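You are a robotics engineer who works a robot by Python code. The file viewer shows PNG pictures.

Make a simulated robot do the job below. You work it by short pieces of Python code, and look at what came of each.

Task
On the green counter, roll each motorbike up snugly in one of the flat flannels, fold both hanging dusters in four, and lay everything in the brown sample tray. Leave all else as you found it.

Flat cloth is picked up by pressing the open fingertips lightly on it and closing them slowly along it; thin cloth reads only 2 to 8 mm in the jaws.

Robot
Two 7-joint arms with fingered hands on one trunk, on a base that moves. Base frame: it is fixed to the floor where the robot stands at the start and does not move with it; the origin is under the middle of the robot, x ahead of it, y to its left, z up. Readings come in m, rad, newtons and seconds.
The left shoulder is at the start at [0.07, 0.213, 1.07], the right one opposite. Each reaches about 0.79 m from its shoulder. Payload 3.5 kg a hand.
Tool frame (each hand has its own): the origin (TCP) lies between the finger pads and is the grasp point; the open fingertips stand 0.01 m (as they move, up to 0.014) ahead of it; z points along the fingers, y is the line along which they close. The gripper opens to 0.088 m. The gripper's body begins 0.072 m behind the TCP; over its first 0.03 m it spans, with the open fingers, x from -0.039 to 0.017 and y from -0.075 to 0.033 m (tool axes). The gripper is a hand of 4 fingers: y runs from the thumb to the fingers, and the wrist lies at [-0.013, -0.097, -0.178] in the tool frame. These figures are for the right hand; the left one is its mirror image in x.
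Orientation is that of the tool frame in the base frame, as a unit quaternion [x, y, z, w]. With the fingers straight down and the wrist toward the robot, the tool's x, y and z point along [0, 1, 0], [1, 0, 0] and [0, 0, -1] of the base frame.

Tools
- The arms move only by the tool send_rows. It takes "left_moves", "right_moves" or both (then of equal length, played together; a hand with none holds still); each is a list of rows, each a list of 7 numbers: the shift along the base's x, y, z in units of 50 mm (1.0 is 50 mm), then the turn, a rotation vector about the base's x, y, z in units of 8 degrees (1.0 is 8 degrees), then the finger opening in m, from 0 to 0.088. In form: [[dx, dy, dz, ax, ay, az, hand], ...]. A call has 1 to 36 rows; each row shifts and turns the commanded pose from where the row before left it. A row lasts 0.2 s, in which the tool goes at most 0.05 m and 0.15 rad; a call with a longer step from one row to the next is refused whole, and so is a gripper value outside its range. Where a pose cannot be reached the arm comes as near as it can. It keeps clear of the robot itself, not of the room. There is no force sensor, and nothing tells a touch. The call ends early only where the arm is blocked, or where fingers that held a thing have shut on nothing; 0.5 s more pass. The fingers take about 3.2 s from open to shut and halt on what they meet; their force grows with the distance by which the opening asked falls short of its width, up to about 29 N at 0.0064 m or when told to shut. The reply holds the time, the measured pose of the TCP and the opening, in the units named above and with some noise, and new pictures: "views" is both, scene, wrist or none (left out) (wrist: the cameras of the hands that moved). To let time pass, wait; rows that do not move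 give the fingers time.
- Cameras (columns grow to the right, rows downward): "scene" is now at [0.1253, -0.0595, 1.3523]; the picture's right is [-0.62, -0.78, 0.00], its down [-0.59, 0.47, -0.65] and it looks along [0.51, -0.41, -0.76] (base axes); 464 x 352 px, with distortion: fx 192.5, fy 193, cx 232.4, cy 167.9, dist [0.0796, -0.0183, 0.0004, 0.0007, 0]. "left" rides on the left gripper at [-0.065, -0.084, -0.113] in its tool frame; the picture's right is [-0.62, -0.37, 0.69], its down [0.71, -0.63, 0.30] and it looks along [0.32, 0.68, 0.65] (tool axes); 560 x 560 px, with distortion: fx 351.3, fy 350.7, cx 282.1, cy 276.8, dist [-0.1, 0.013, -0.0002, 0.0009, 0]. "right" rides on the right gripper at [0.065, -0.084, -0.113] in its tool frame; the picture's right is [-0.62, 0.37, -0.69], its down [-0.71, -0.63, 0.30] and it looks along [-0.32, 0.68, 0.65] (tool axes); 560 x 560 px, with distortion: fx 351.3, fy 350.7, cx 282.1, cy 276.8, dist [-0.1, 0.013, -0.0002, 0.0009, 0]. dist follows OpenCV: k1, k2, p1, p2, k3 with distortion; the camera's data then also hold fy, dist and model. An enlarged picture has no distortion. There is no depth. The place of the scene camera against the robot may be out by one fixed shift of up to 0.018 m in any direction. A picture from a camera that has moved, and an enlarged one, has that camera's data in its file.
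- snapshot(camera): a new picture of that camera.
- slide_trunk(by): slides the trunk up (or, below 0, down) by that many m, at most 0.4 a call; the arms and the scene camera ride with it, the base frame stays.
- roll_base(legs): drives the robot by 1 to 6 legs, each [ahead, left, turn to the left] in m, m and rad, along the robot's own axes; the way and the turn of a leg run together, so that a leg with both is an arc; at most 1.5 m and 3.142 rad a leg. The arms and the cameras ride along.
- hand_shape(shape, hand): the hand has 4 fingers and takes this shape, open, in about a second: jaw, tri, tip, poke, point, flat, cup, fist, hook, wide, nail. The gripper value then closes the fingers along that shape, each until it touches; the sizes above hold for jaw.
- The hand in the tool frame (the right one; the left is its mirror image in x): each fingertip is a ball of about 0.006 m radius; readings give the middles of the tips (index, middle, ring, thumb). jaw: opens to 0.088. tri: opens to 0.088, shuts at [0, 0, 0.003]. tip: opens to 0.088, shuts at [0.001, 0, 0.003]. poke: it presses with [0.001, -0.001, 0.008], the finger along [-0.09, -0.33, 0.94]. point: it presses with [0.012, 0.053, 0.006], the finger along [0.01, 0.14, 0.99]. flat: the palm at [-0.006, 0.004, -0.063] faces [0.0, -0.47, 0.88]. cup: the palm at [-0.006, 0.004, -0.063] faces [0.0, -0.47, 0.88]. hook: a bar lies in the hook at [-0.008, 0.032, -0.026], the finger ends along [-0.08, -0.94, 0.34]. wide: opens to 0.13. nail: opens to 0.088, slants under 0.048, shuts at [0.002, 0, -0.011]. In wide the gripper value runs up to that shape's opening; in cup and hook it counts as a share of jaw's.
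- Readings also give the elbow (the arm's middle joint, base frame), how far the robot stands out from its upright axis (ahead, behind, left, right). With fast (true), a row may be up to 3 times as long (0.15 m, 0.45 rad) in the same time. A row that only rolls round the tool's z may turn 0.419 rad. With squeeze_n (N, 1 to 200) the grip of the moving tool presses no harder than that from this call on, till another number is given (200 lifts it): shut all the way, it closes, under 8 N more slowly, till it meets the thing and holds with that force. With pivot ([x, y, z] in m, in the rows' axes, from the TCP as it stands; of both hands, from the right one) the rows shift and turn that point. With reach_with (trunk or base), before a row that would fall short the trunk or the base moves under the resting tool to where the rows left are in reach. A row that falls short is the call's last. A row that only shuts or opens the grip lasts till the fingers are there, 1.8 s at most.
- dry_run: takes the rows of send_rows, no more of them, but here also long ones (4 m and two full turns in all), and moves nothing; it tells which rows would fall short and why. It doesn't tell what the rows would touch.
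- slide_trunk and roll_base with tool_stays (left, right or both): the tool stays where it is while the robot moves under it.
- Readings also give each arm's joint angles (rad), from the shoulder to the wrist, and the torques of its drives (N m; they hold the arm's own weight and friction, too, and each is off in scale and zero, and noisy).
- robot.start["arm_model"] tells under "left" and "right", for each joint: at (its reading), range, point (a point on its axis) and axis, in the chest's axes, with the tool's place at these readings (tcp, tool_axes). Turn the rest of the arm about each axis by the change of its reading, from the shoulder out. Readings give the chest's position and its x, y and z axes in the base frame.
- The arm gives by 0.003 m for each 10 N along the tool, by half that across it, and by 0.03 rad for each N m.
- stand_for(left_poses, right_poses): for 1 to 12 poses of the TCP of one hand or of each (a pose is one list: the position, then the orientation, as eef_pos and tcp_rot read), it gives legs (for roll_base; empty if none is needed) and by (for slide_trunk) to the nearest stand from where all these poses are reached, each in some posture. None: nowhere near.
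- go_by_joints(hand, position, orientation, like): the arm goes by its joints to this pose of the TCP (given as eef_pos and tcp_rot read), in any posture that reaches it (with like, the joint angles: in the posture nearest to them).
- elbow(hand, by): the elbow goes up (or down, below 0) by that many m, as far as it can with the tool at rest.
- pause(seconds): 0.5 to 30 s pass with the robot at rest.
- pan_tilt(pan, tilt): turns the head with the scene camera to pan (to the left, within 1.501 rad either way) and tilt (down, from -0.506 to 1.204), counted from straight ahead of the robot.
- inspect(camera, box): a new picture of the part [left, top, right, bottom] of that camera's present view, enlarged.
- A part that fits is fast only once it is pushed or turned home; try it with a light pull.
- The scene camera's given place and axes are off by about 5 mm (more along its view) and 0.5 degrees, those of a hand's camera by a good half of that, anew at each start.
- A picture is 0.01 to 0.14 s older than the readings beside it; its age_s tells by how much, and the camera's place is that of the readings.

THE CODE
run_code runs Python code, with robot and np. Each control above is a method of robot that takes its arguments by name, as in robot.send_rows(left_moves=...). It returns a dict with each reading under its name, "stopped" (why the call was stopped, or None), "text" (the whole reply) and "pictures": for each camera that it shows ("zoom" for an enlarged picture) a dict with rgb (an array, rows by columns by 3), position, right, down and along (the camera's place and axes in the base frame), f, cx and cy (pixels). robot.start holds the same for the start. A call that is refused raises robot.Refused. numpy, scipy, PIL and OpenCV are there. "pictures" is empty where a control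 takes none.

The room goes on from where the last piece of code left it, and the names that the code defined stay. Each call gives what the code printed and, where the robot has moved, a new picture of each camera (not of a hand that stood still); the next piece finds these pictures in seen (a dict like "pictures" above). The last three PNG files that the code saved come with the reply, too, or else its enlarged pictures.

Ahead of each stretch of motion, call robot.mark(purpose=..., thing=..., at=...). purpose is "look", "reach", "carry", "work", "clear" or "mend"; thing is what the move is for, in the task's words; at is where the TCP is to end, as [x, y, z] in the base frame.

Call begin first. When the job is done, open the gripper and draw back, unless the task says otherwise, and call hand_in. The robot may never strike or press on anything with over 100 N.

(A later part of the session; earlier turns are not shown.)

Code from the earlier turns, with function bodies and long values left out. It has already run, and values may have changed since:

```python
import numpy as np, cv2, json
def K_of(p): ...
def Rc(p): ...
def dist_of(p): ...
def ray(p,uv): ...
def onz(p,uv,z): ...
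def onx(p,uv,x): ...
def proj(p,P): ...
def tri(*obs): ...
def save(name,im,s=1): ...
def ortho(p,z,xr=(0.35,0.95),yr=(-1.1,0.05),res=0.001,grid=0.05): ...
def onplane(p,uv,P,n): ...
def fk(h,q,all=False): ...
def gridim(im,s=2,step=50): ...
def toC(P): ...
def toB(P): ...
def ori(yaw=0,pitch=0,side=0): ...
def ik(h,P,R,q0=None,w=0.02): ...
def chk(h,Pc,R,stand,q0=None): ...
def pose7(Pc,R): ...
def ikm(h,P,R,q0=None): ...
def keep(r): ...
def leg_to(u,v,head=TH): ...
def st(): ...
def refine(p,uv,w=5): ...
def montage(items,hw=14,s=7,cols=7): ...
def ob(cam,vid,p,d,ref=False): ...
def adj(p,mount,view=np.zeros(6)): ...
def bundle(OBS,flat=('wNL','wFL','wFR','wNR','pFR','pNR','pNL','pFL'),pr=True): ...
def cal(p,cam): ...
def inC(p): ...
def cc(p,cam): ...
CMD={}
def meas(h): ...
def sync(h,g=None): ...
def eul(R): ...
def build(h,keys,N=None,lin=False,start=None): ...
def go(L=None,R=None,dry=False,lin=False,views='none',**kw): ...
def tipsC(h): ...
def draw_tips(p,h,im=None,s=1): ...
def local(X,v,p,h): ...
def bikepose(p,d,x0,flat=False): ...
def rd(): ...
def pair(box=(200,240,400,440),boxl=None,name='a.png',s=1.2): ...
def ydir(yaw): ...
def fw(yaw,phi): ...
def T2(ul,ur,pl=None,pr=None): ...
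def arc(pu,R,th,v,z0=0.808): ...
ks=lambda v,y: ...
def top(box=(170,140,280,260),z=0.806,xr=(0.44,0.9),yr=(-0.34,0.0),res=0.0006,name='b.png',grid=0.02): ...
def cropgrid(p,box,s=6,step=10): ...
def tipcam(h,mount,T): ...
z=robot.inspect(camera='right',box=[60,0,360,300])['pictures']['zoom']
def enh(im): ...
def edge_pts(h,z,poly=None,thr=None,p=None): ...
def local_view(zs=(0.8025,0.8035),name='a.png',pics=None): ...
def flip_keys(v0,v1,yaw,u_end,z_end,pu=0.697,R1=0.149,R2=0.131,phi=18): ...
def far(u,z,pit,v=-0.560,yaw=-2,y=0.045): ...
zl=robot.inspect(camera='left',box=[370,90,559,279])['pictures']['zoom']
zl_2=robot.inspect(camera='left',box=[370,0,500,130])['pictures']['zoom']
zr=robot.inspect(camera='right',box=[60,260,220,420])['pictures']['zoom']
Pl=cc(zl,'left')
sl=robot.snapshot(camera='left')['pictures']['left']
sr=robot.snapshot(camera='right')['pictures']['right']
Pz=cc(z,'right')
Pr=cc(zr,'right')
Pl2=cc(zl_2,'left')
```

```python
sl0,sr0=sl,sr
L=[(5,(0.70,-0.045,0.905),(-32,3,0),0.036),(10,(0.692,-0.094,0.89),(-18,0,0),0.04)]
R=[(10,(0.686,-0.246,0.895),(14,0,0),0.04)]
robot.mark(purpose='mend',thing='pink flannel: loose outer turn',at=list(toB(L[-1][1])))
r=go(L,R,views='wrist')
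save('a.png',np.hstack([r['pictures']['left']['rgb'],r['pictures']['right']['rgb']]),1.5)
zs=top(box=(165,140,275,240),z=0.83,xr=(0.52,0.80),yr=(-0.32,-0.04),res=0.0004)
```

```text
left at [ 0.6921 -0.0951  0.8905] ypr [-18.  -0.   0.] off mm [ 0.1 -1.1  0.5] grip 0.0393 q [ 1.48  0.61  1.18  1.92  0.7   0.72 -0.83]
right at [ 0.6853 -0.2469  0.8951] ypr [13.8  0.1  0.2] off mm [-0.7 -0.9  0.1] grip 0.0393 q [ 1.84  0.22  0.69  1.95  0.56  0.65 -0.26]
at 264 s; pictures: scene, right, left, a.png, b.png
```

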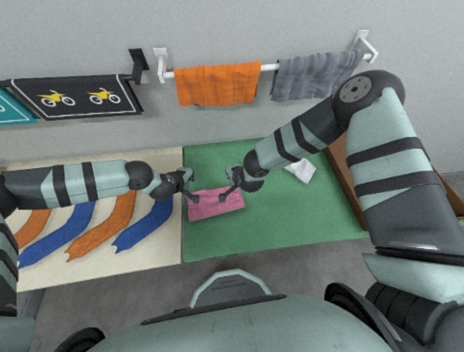

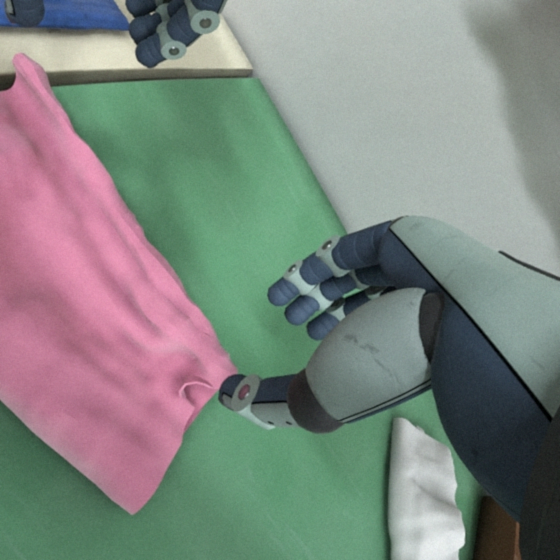

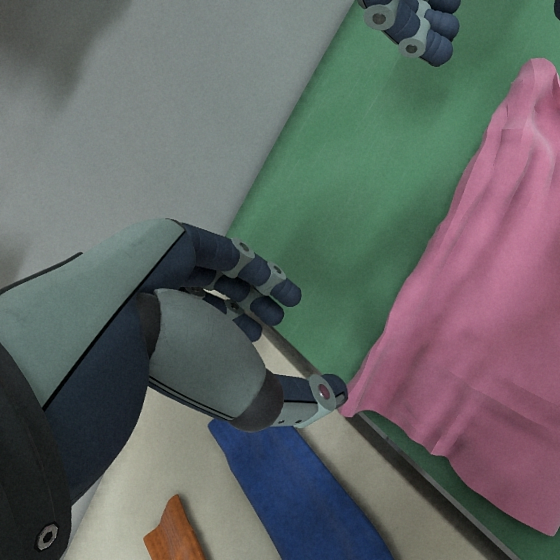

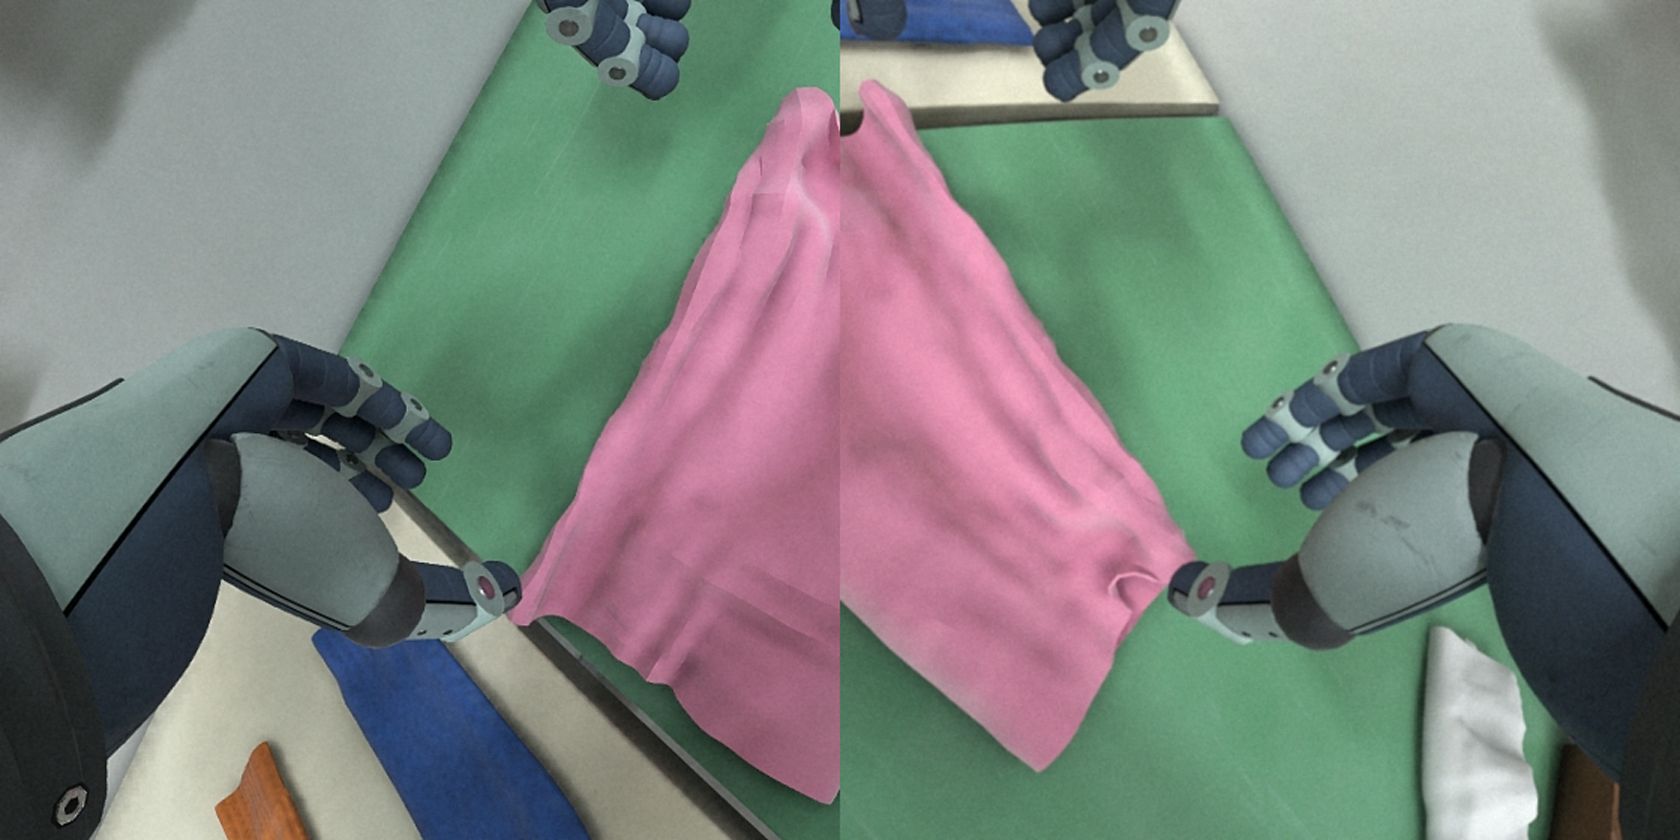

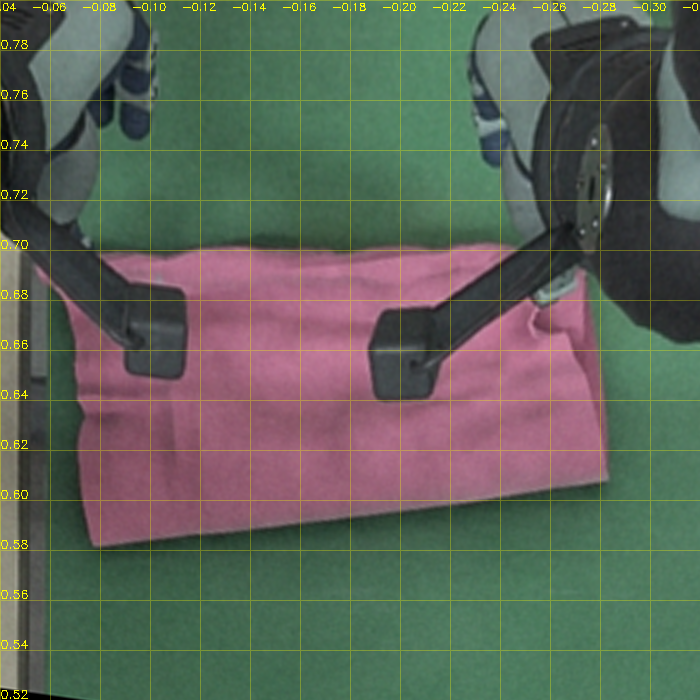

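```python
A=cc(r['pictures']['left'],'left');B=cc(r['pictures']['right'],'right')
print('notch',tri((A,np.array((655,683))/1.5),(Pl,np.array((627,495))/1.6)))
print('tip L-L',tri((A,np.array((513,622))/1.5),(Pl,np.array((218,808))/1.6)))
print('tip L-R',tri((B,(20,55)),(Pl,np.array((218,808))/1.6)))
print('valley',tri((A,np.array((548,615))/1.5),(Pl,np.array((245,672))/1.6)))
print('slit',tri((A,np.array((760,165))/1.5),(Pl2,np.array((1230-896,108))/1.6)))
print('peak',tri((A,np.array((783,194))/1.5),(Pl2,np.array((1325-896,68))/1.6)))
print('rcorner',tri((A,np.array((805,88))/1.5),(B,np.array((1197-840,562))/1.5)))
print('arch R-R',tri((B,np.array((1110-840,585))/1.5),(Pr,np.array((513,525))/1.5)))
```

```text
notch (array([ 0.642 , -0.077 ,  0.8226]), [0.001664437626961138, 0.0016644376269611782])
tip L-L (array([ 0.7002, -0.0531,  0.8098]), [0.0016222966565875823, 0.0016222966565874392])
tip L-R (array([ 0.6963, -0.0471,  0.8229]), [0.004374765349159271, 0.004374765349159272])
valley (array([ 0.6886, -0.0681,  0.8182]), [0.002174296563994176, 0.002174296563994308])
slit (array([ 0.685 , -0.2393,  0.8493]), [0.0002352924774901923, 0.00023529247749016723])
peak (array([ 0.6719, -0.2281,  0.8518]), [0.00039626266233436274, 0.0003962626623344132])
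rcorner (array([ 0.6788, -0.2586,  0.8639]), [0.00365976432592409, 0.003659764325923994])
arch R-R (array([ 0.6691, -0.2551,  0.8306]), [0.00042547933350479863, 0.00042547933350473054])
at 264 s; pictures: none, as the robot has not moved
```

```python
pl=np.array([0.706,-0.093,0.819]);pr=np.array([0.686,-0.243,0.8415])
L=[(4,tuple(pl+[0,0,0.018]),(-18,-4,0),0.03),(7,tuple(pl),(-18,-6,0),0.03),(13,tuple(pl-0.011*ydir(-18)),(-18,-4,0),0.0),(15,None,None,0.0)]
R=[(4,tuple(pr+[0,0,0.016]),(14,-3,0),0.04),(7,tuple(pr),(14,-5,0),0.038),(14,tuple(pr-0.003*ydir(14)),(14,-3,0),0.0),(15,None,None,0.0)]
robot.mark(purpose='mend',thing='pink flannel: take the outer end',at=list(toB(pl)))
r=go(L,R,views='wrist',lin=True,squeeze_n=11);rd()
save('a.png',np.hstack([r['pictures']['left']['rgb'],r['pictures']['right']['rgb']]),1.5)
```

```text
left at [ 0.6959 -0.091   0.8198] ypr [-18.   -3.9   0.1] off mm [ 0.4 -1.4  0.8] grip 0.0 q [ 1.35  0.53  1.11  1.7   0.54  0.65 -0.97]
right at [ 0.6828 -0.2453  0.8415] ypr [13.9 -3.3 -0.1] off mm [-0.3 -1.6  0. ] grip 0.0 q [ 1.7   0.16  0.64  1.8   0.48  0.62 -0.33]
  left tq [12.77, 0.13, 4.54, 1.92, -0.57, 0.3, 0.06] tips [[-5.9, 4.1, 3.8], [10.0, -1.0, 4.0], [23.2, -1.4, 1.2], [0.2, -2.8, 2.8]]
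  right tq [14.19, -0.16, 3.35, -0.53, -0.27, 0.34, 0.01] tips [[6.8, 2.5, 3.9], [-9.5, 2.8, 5.4], [-24.1, -1.1, 0.3], [-1.2, -6.8, 4.1]]
at 268 s; pictures: scene, right, left, a.png
```

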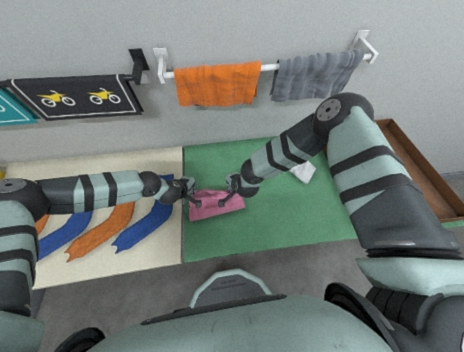

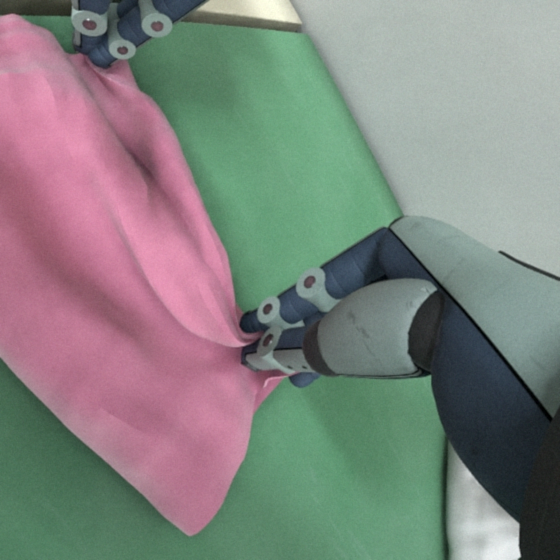

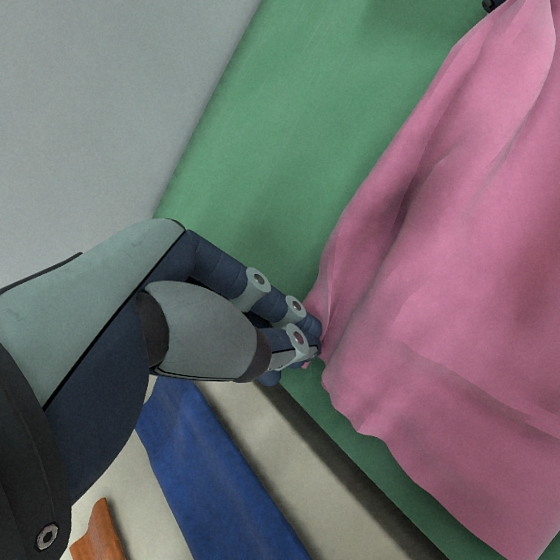

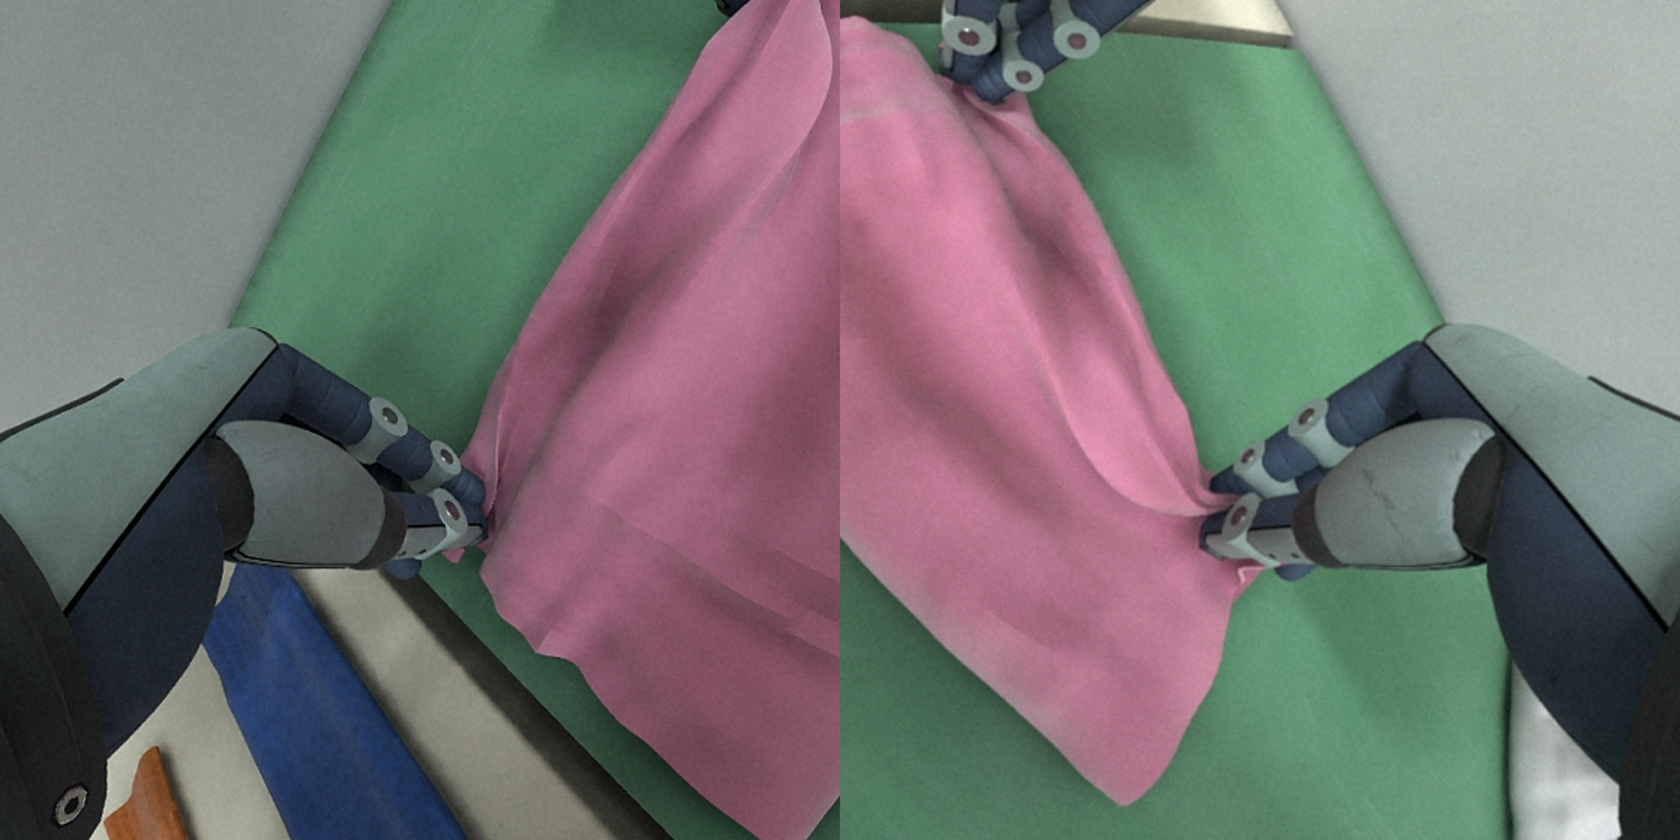

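```python
zl=robot.inspect(camera='left',box=[260,270,400,410])['pictures']['zoom']
zr=robot.inspect(camera='right',box=[30,0,160,130])['pictures']['zoom']
save('a.png',np.hstack([zl['rgb'],zr['rgb']]),1.5);print(tipsC('left'))
```

```text
[[ 0.6977 -0.0978  0.8157]
 [ 0.6978 -0.0811  0.8159]
 [ 0.7017 -0.0685  0.8187]
 [ 0.6932 -0.0899  0.8172]]
at 268 s; pictures: a.png
```

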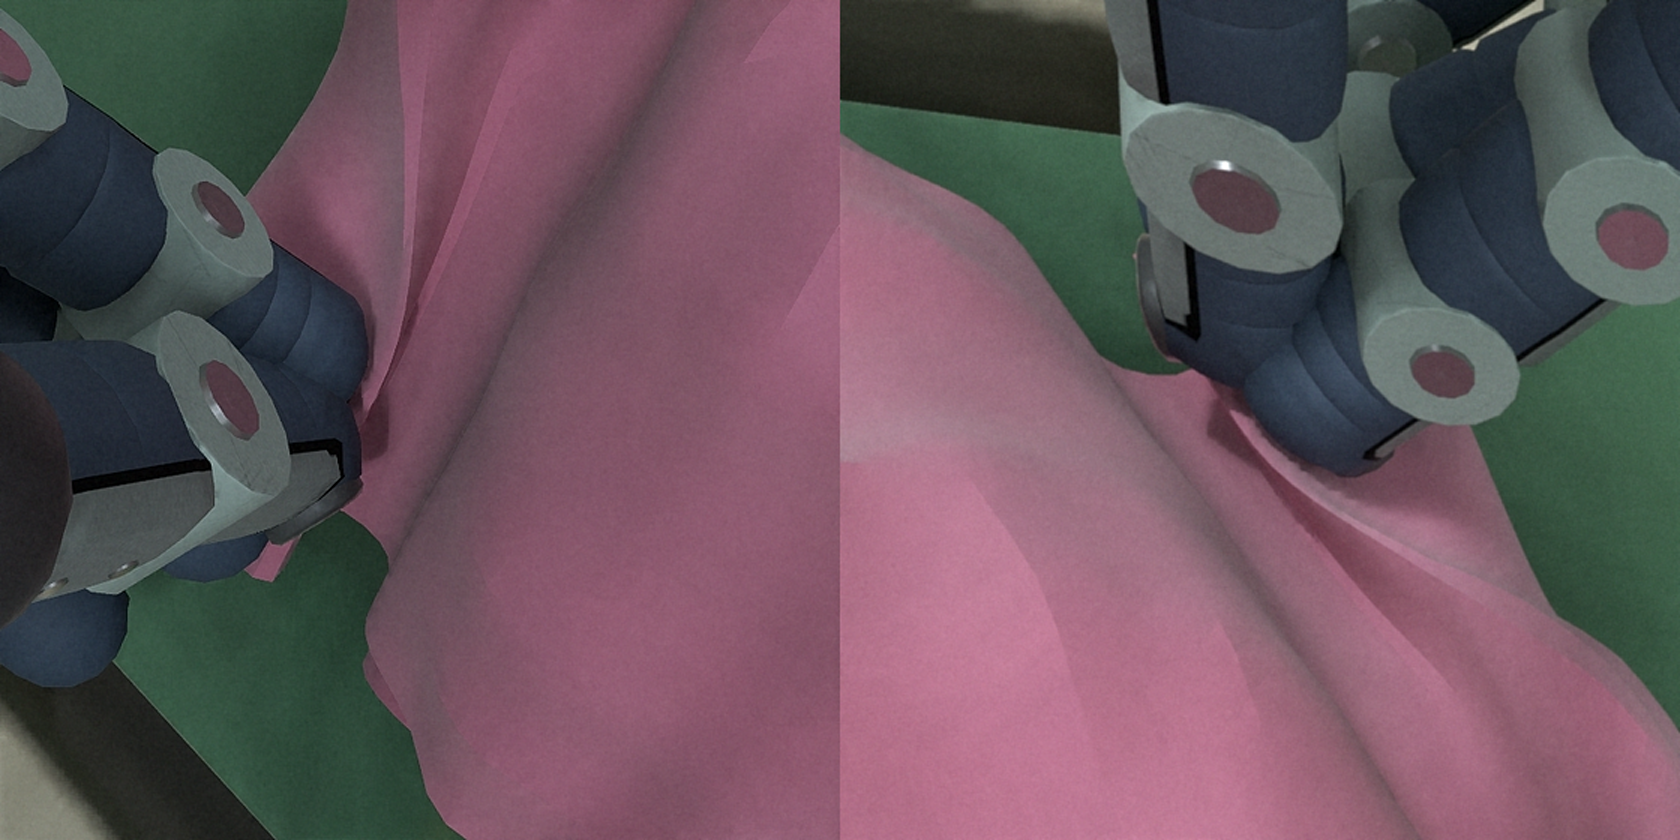

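```python
A=cc(zl,'left');B=cc(zr,'right')
for nm,uv,z_ in [('hem',(345,30),0.805),('hem',(250,190),0.805),('corner',(265,578),0.806),('side',(345,512),0.805),('side2',(385,560),0.808),('fold',(368,680),0.806),('foot',(400,550),0.807),('foot2',(540,270),0.807)]:
    print(nm,np.round(onz(A,np.array(uv)/1.5,z_),4))
for nm,uv,z_ in [('hemR',(1472-840,430),0.805),('hemR',(1555-840,612),0.805),('sideR',(1180-840,372),0.805),('footR',(1105-840,358),0.807),('footR2',(1300-840,660),0.807)]:
    print(nm,np.round(onz(B,np.array(uv)/1.5,z_),4))
```

```text
hem [ 0.7172 -0.1194  0.805 ]
hem [ 0.718  -0.1033  0.805 ]
corner [ 0.6963 -0.0786  0.806 ]
side [ 0.6934 -0.0868  0.805 ]
side2 [ 0.6862 -0.087   0.808 ]
fold [ 0.6836 -0.0783  0.806 ]
foot [ 0.6862 -0.088   0.807 ]
foot2 [ 0.6875 -0.1117  0.807 ]
hemR [ 0.7278 -0.0837  0.805 ]
hemR [ 0.7247 -0.1031  0.805 ]
sideR [ 0.7011 -0.0784  0.805 ]
footR [ 0.6938 -0.0789  0.807 ]
footR2 [ 0.6941 -0.107   0.807 ]
at 268 s; pictures: none, as the robot has not moved
```

```python
pl=np.array([0.7115,-0.112,0.806])
L=[(2,(0.70,-0.097,0.832),(-20,-2,0),0.011),(6,tuple(pl+[0,0,0.018]),(-23,0.3,0),0.031),(9,tuple(pl),(-23,0.3,0),0.031),(15,tuple(pl-0.014*ydir(-23)),(-23,0.3,0),0.0),(18,None,None,0.0)]
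robot.mark(purpose='mend',thing='pink flannel: take the outer end',at=list(toB(pl)))
r=go(L,None,views='wrist',lin=True);rd()
zl=robot.inspect(camera='left',box=[240,250,420,430])['pictures']['zoom']
zr=robot.inspect(camera='right',box=[30,0,230,200])['pictures']['zoom']
save('a.png',np.hstack([zl['rgb'],zr['rgb']]),1.5)
```

```text
left at [ 0.7001 -0.1103  0.8105] ypr [-23.1   0.6   0.1] off mm [ 1.5 -3.8  4.5] grip 0.0 q [ 1.32  0.51  1.06  1.68  0.34  0.66 -1.13]
  left tq [8.77, 0.51, 1.81, 1.18, 0.5, 0.08, -0.02] tips [[-3.2, 3.3, 3.6], [9.0, 2.9, 4.0], [23.1, -1.9, 0.6], [1.0, -8.8, 2.0]]
  right tq [13.53, 0.13, 3.51, -0.5, -0.19, 0.33, 0.02] tips [[10.3, 0.1, 2.4], [-8.6, 4.3, 4.4], [-24.1, -1.1, 0.3], [-1.0, -5.8, 4.3]]
at 272 s; pictures: scene, left, a.png
```

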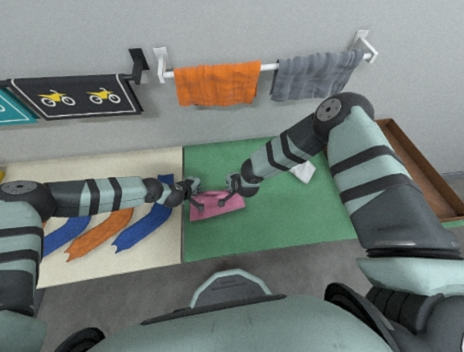

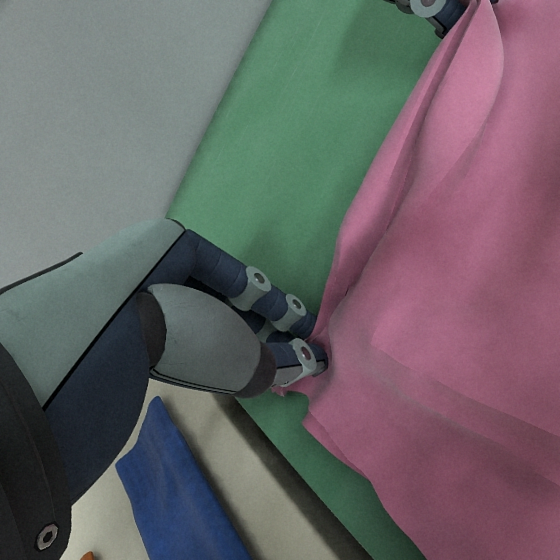

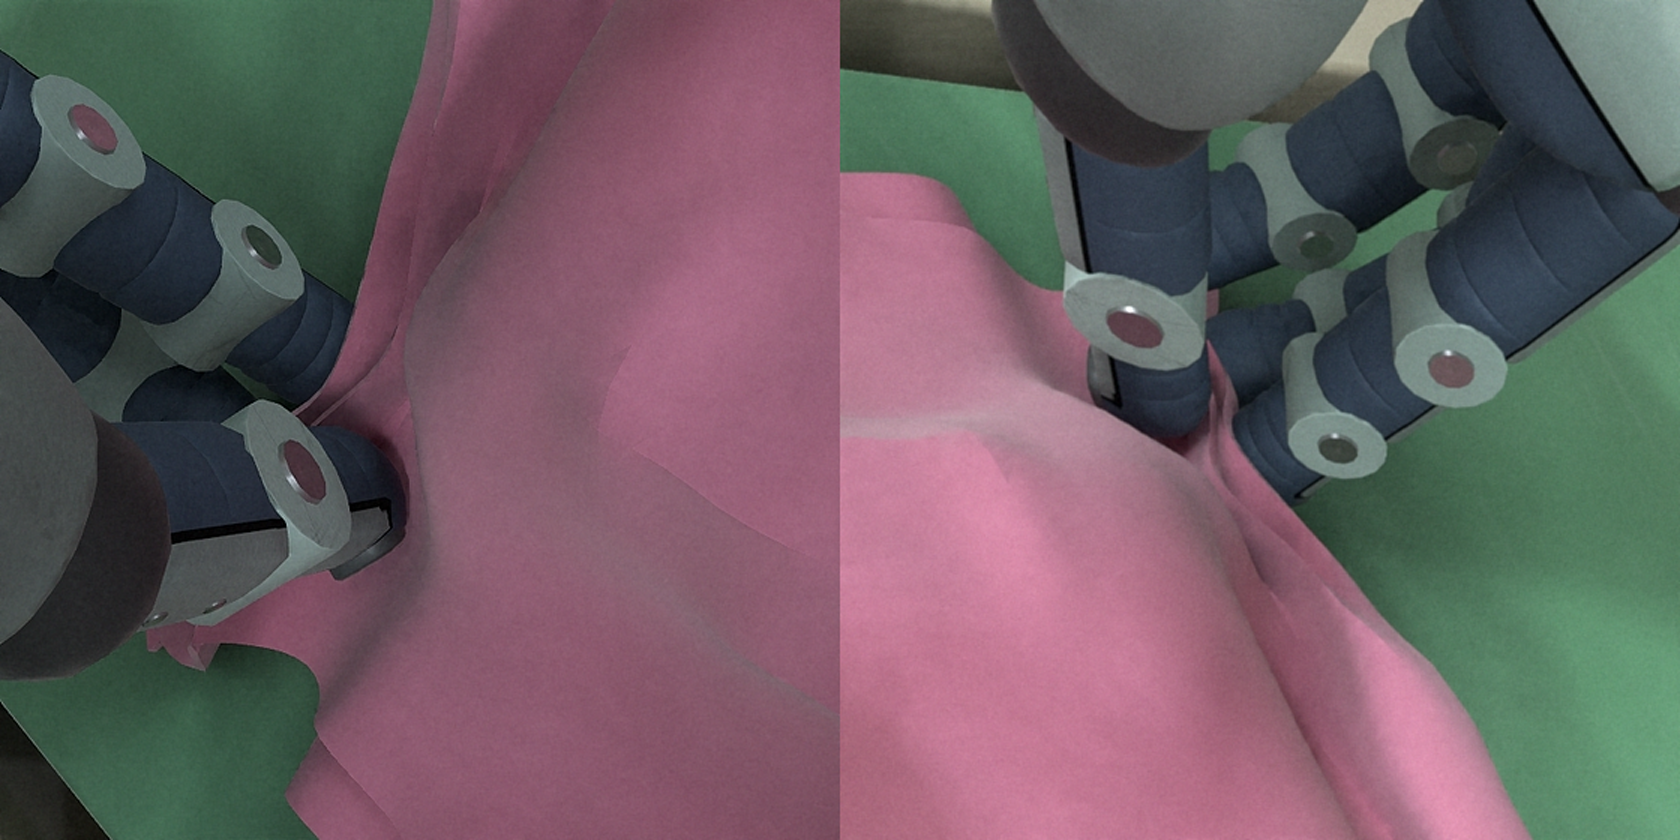

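```python
L=[(2,(0.708,-0.108,0.826),(-22,0,0),None),(9,(0.798,-0.116,0.838),fw(-19,8),None)]
R=[(2,(0.688,-0.247,0.843),(14,-3,0),None),(9,(0.768,-0.262,0.840),fw(14,8),None)]
robot.mark(purpose='mend',thing='pink flannel: draw the outer turn tight',at=list(toB(L[-1][1])))
r=go(L,R,views='wrist');rd()
save('a.png',np.hstack([r['pictures']['left']['rgb'],r['pictures']['right']['rgb']]),1.5)
zs=top(box=(170,135,270,225),z=0.815,xr=(0.56,0.84),yr=(-0.32,-0.04),res=0.0004)
```

```text
left at [ 0.7983 -0.1196  0.8392] ypr [-18.9  -7.6  -2.7] off mm [ 0.3 -3.6  1.2] grip 0.0 q [ 1.39  0.28  1.19  1.15  0.64  0.23 -1.03]
right at [ 0.7681 -0.2626  0.8406] ypr [13.7 -7.5  2. ] off mm [ 0.1 -0.6  0.6] grip 0.0 q [ 1.67  0.17  0.63  1.41  0.39  0.22 -0.49]
  left tq [15.28, 1.45, 3.35, -1.13, -0.25, 0.7, -0.12] tips [[-2.6, -0.4, 3.5], [9.0, 2.9, 4.0], [23.1, -1.9, 0.6], [3.7, -10.2, 3.1]]
  right tq [15.19, 1.11, 2.04, -1.7, 0.44, 0.33, -0.13] tips [[10.3, 0.8, 2.8], [-8.6, 4.3, 4.4], [-24.1, -1.1, 0.3], [-1.0, -5.8, 4.3]]
at 274 s; pictures: scene, right, left, a.png, b.png
```

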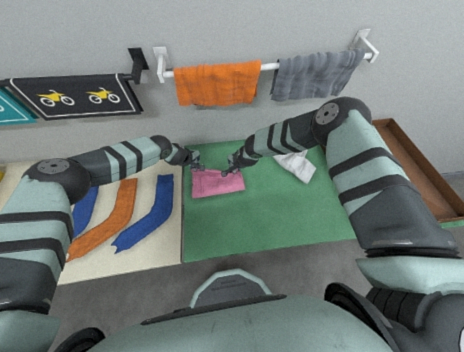

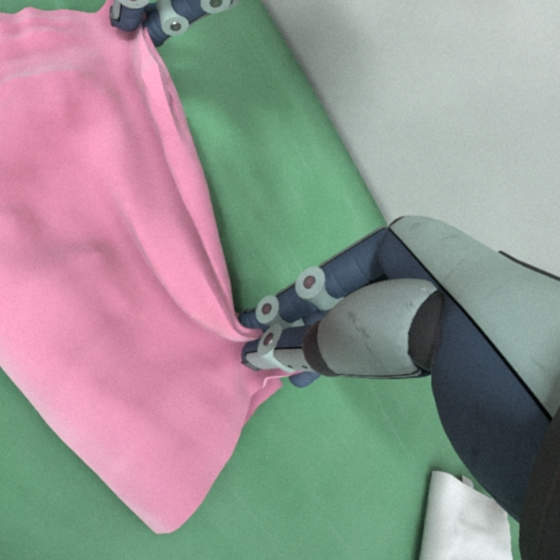

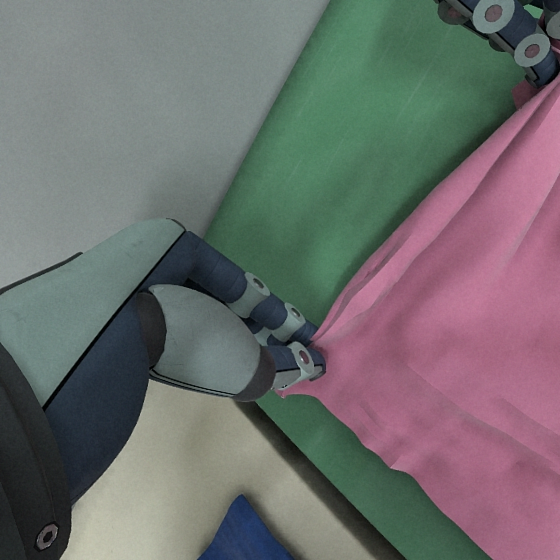

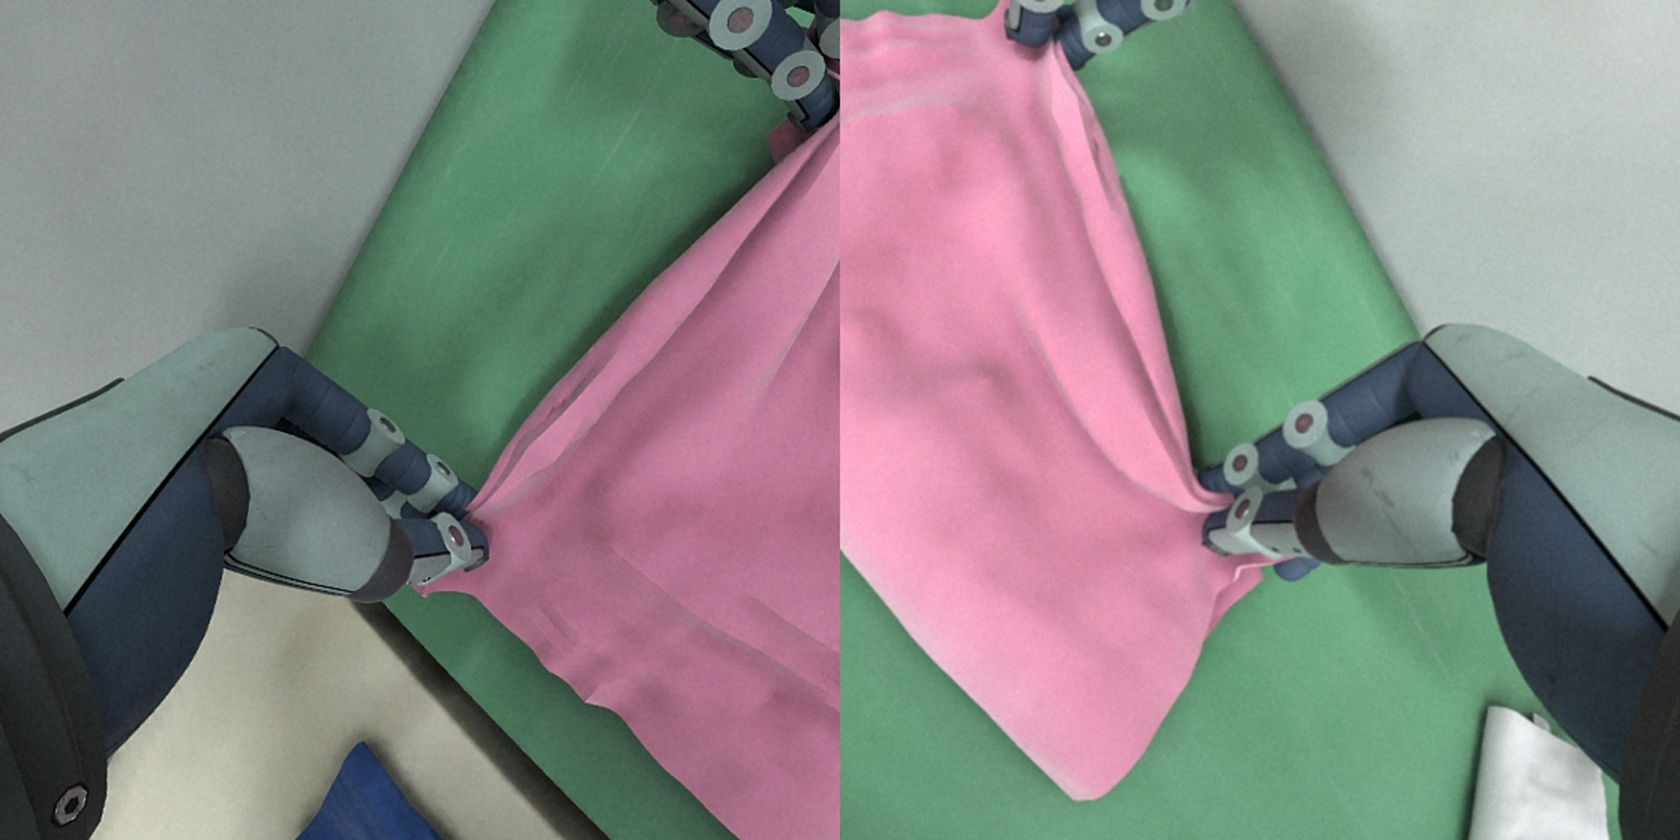

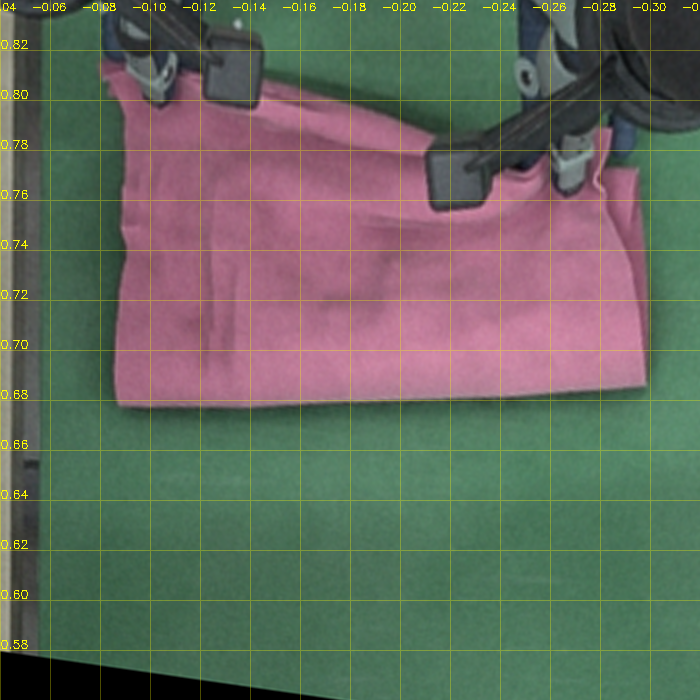

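```python
def arcp(cu,rad,ang,v): return (cu+rad*np.cos(np.radians(ang)),v,0.806+rad*np.sin(np.radians(ang)))
L=[(4,arcp(0.69,0.125,48,-0.116),fw(-18,12),None),(9,arcp(0.69,0.145,88,-0.116),fw(-18,0),None),(14,arcp(0.69,0.152,128,-0.116),fw(-18,-12),None),(19,arcp(0.69,0.155,163,-0.116),fw(-18,-12),None)]
R=[(4,arcp(0.695,0.097,50,-0.264),fw(14,12),None),(9,arcp(0.695,0.115,88,-0.265),fw(14,0),None),(14,arcp(0.695,0.122,126,-0.266),fw(14,-12),None),(19,arcp(0.695,0.125,159,-0.266),fw(14,-12),None)]
print(np.round(L[-1][1],3),np.round(R[-1][1],3))
go(L,R,dry=True)
robot.mark(purpose='mend',thing='pink flannel: open the outer turn',at=list(toB(L[-1][1])))
r=go(L,R,views='wrist');rd()
save('a.png',np.hstack([r['pictures']['left']['rgb'],r['pictures']['right']['rgb']]),1.5)
zs=top(box=(165,145,275,250),z=0.815,xr=(0.50,0.84),yr=(-0.34,-0.04),res=0.0004)
```

```text
[ 0.542 -0.116  0.851] [ 0.578 -0.266  0.851]
left max step 0.024 m 0.055 rad
right max step 0.018 m 0.055 rad
left hand would fall short: row 17, 18 (row 17: joint 2, 5 at its end (1 is at the shoulder); short by 0.025 m and 0.017 rad; another posture of the arm reaches the last pose; with reach_with the robot looks for a place from which the rows are in reach)
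left fingertips at the last pose, as now bent (base frame): [[0.527, -0.171, 0.849], [0.535, -0.162, 0.849], [0.535, -0.147, 0.853], [0.521, -0.162, 0.847]]
right fingertips at the last pose, as now bent (base frame): [[0.55, -0.311, 0.847], [0.556, -0.329, 0.847], [0.552, -0.344, 0.852], [0.545, -0.323, 0.846]]
left at [ 0.5709 -0.1199  0.8948] ypr [-17.9  11.3   3.8] off mm [29.2 -3.9 43.5] grip 0.0 q [ 1.71 -0.42  0.5   2.3   1.5   1.12  1.2 ]
right at [ 0.5888 -0.2692  0.8671] ypr [13.5 11.5 -2.4] off mm [10.5 -3.2 16.3] grip 0.0 q [1.46 0.25 0.86 2.2  1.26 1.35 0.26]
  left tq [9.12, 1.53, 0.27, 2.95, 0.88, -0.22, -0.07] tips [[-2.8, 0.9, 2.2], [9.0, 2.9, 4.0], [23.1, -1.9, 0.6], [3.7, -10.2, 3.1]]
  right tq [10.7, 0.21, 2.79, 1.31, 0.57, 0.18, -0.06] tips [[10.1, -0.3, 3.2], [-8.6, 4.3, 4.4], [-24.1, -1.1, 0.3], [-1.0, -5.8, 4.3]]
at 278 s; pictures: scene, right, left, a.png, b.png
```

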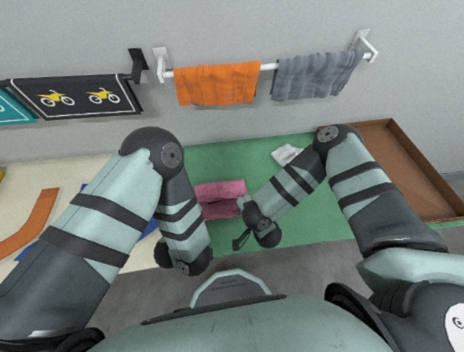

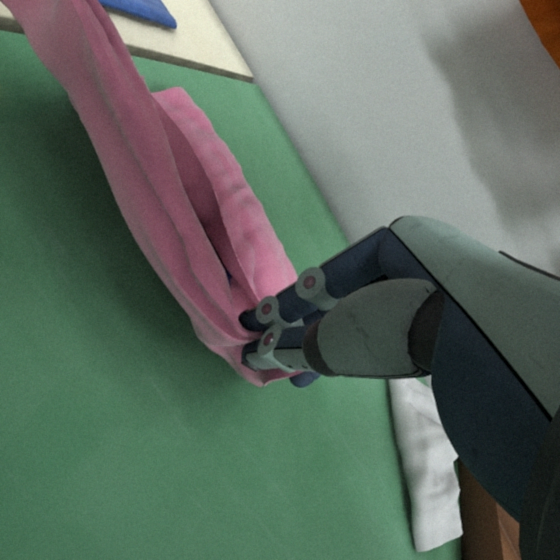

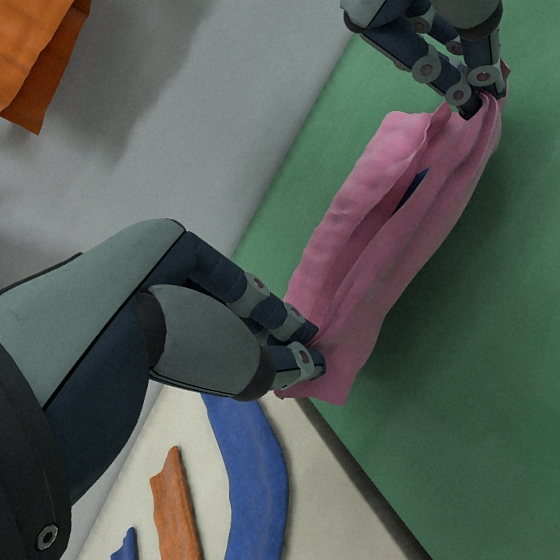

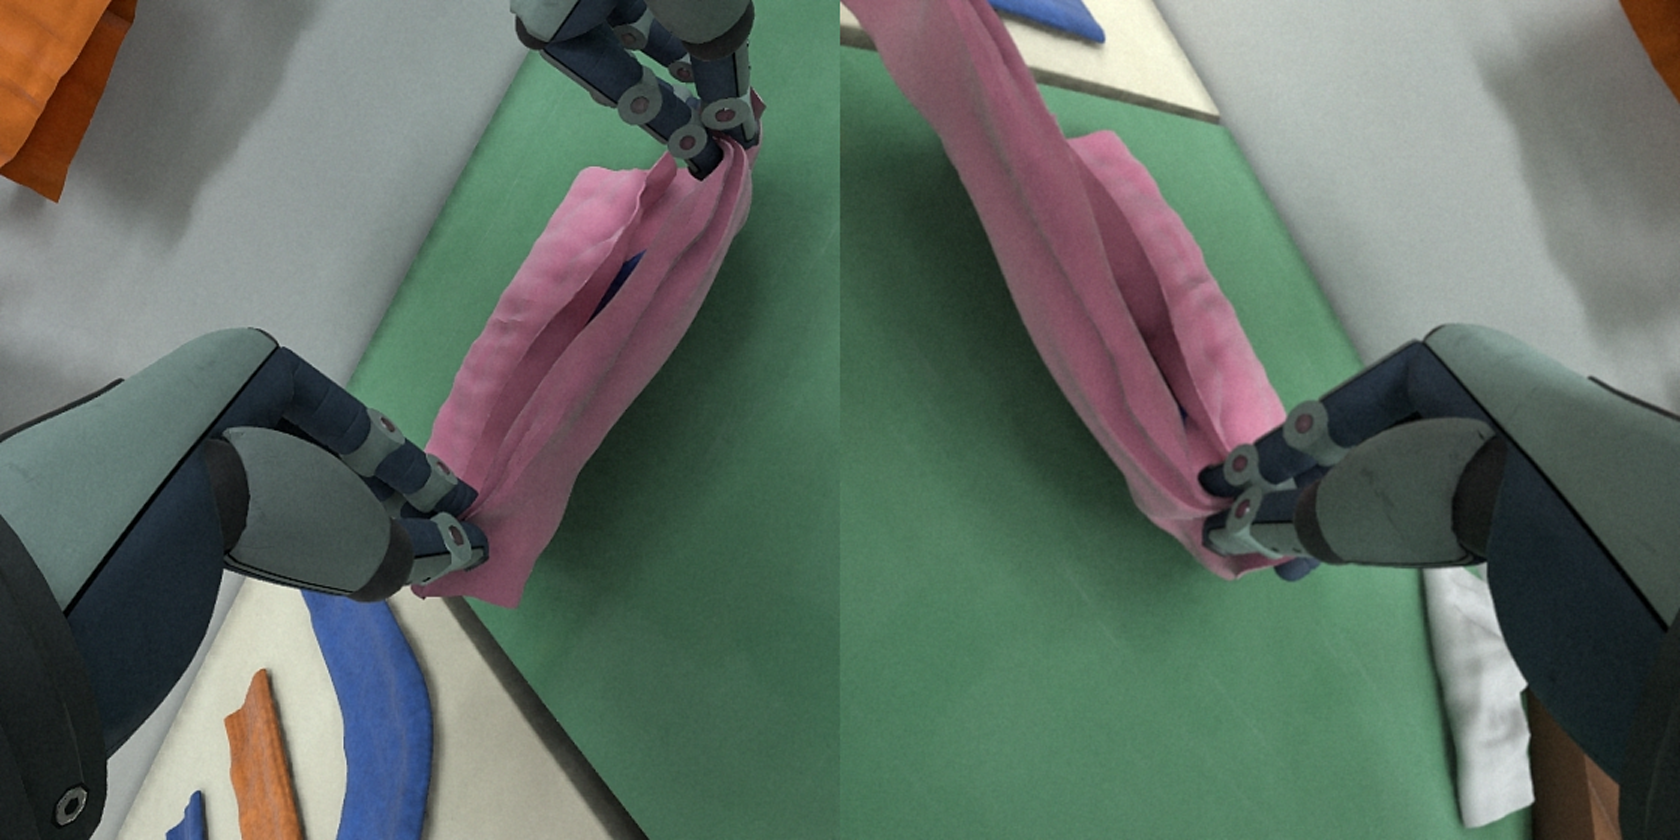

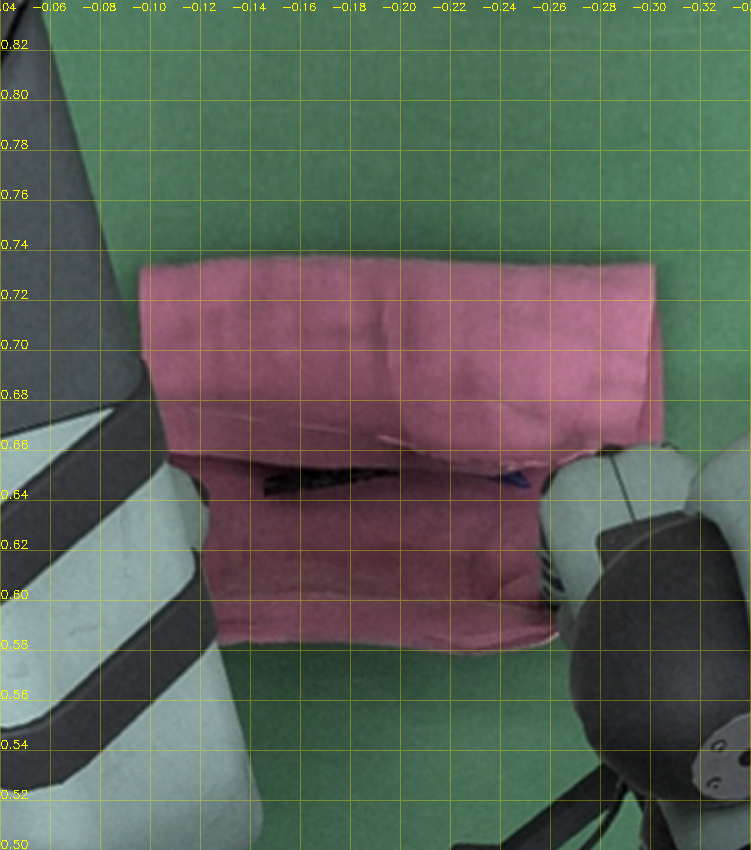

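```python
st();rd();print(CMD['left'][0],CMD['right'][0])
for h in ('left','right'): print(h,[np.round(j['range'],2).tolist() for j in robot.start['arm_model'][h]['joints']] if 'joints' in robot.start['arm_model'][h] else robot.start['arm_model'][h].keys())
zl=robot.inspect(camera='left',box=[270,80,530,340])['pictures']['zoom']
zr=robot.inspect(camera='right',box=[70,60,330,320])['pictures']['zoom']
save('a.png',np.hstack([zl['rgb'],zr['rgb']]),1.5)
zs=robot.inspect(camera='scene',box=[180,165,265,230])['pictures']['zoom'];save('b.png',zs['rgb'],2)
```

```text
left C [ 0.5709 -0.1199  0.8948] yaw/side/pitch [-17.9   3.8  11.3] grip 0.0 q [ 1.71 -0.42  0.5   2.3   1.5   1.12  1.2 ] elb [ 0.55 -0.1   1.27]
right C [ 0.5888 -0.2692  0.8671] yaw/side/pitch [13.5 -2.4 11.5] grip 0.0 q [1.46 0.25 0.86 2.2  1.26 1.35 0.26] elb [ 0.57 -0.45  1.2 ]
t 278.0 chest [ 0.2158 -0.1856  1.2561] base [0.1933, -0.2025, -0.094] out [0.43, 0.26, 0.28, 0.34]
  left tq [9.12, 1.53, 0.27, 2.95, 0.88, -0.22, -0.07] tips [[-2.8, 0.9, 2.2], [9.0, 2.9, 4.0], [23.1, -1.9, 0.6], [3.7, -10.2, 3.1]]
  right tq [10.7, 0.21, 2.79, 1.31, 0.57, 0.18, -0.06] tips [[10.1, -0.3, 3.2], [-8.6, 4.3, 4.4], [-24.1, -1.1, 0.3], [-1.0, -5.8, 4.3]]
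[ 0.5418 -0.116   0.8513] [ 0.5783 -0.266   0.8508]
left dict_keys(['at', 'range', 'point', 'axis', 'slides', 'tcp', 'tool_axes'])
right dict_keys(['at', 'range', 'point', 'axis', 'slides', 'tcp', 'tool_axes'])
at 278 s; pictures: a.png, b.png
```

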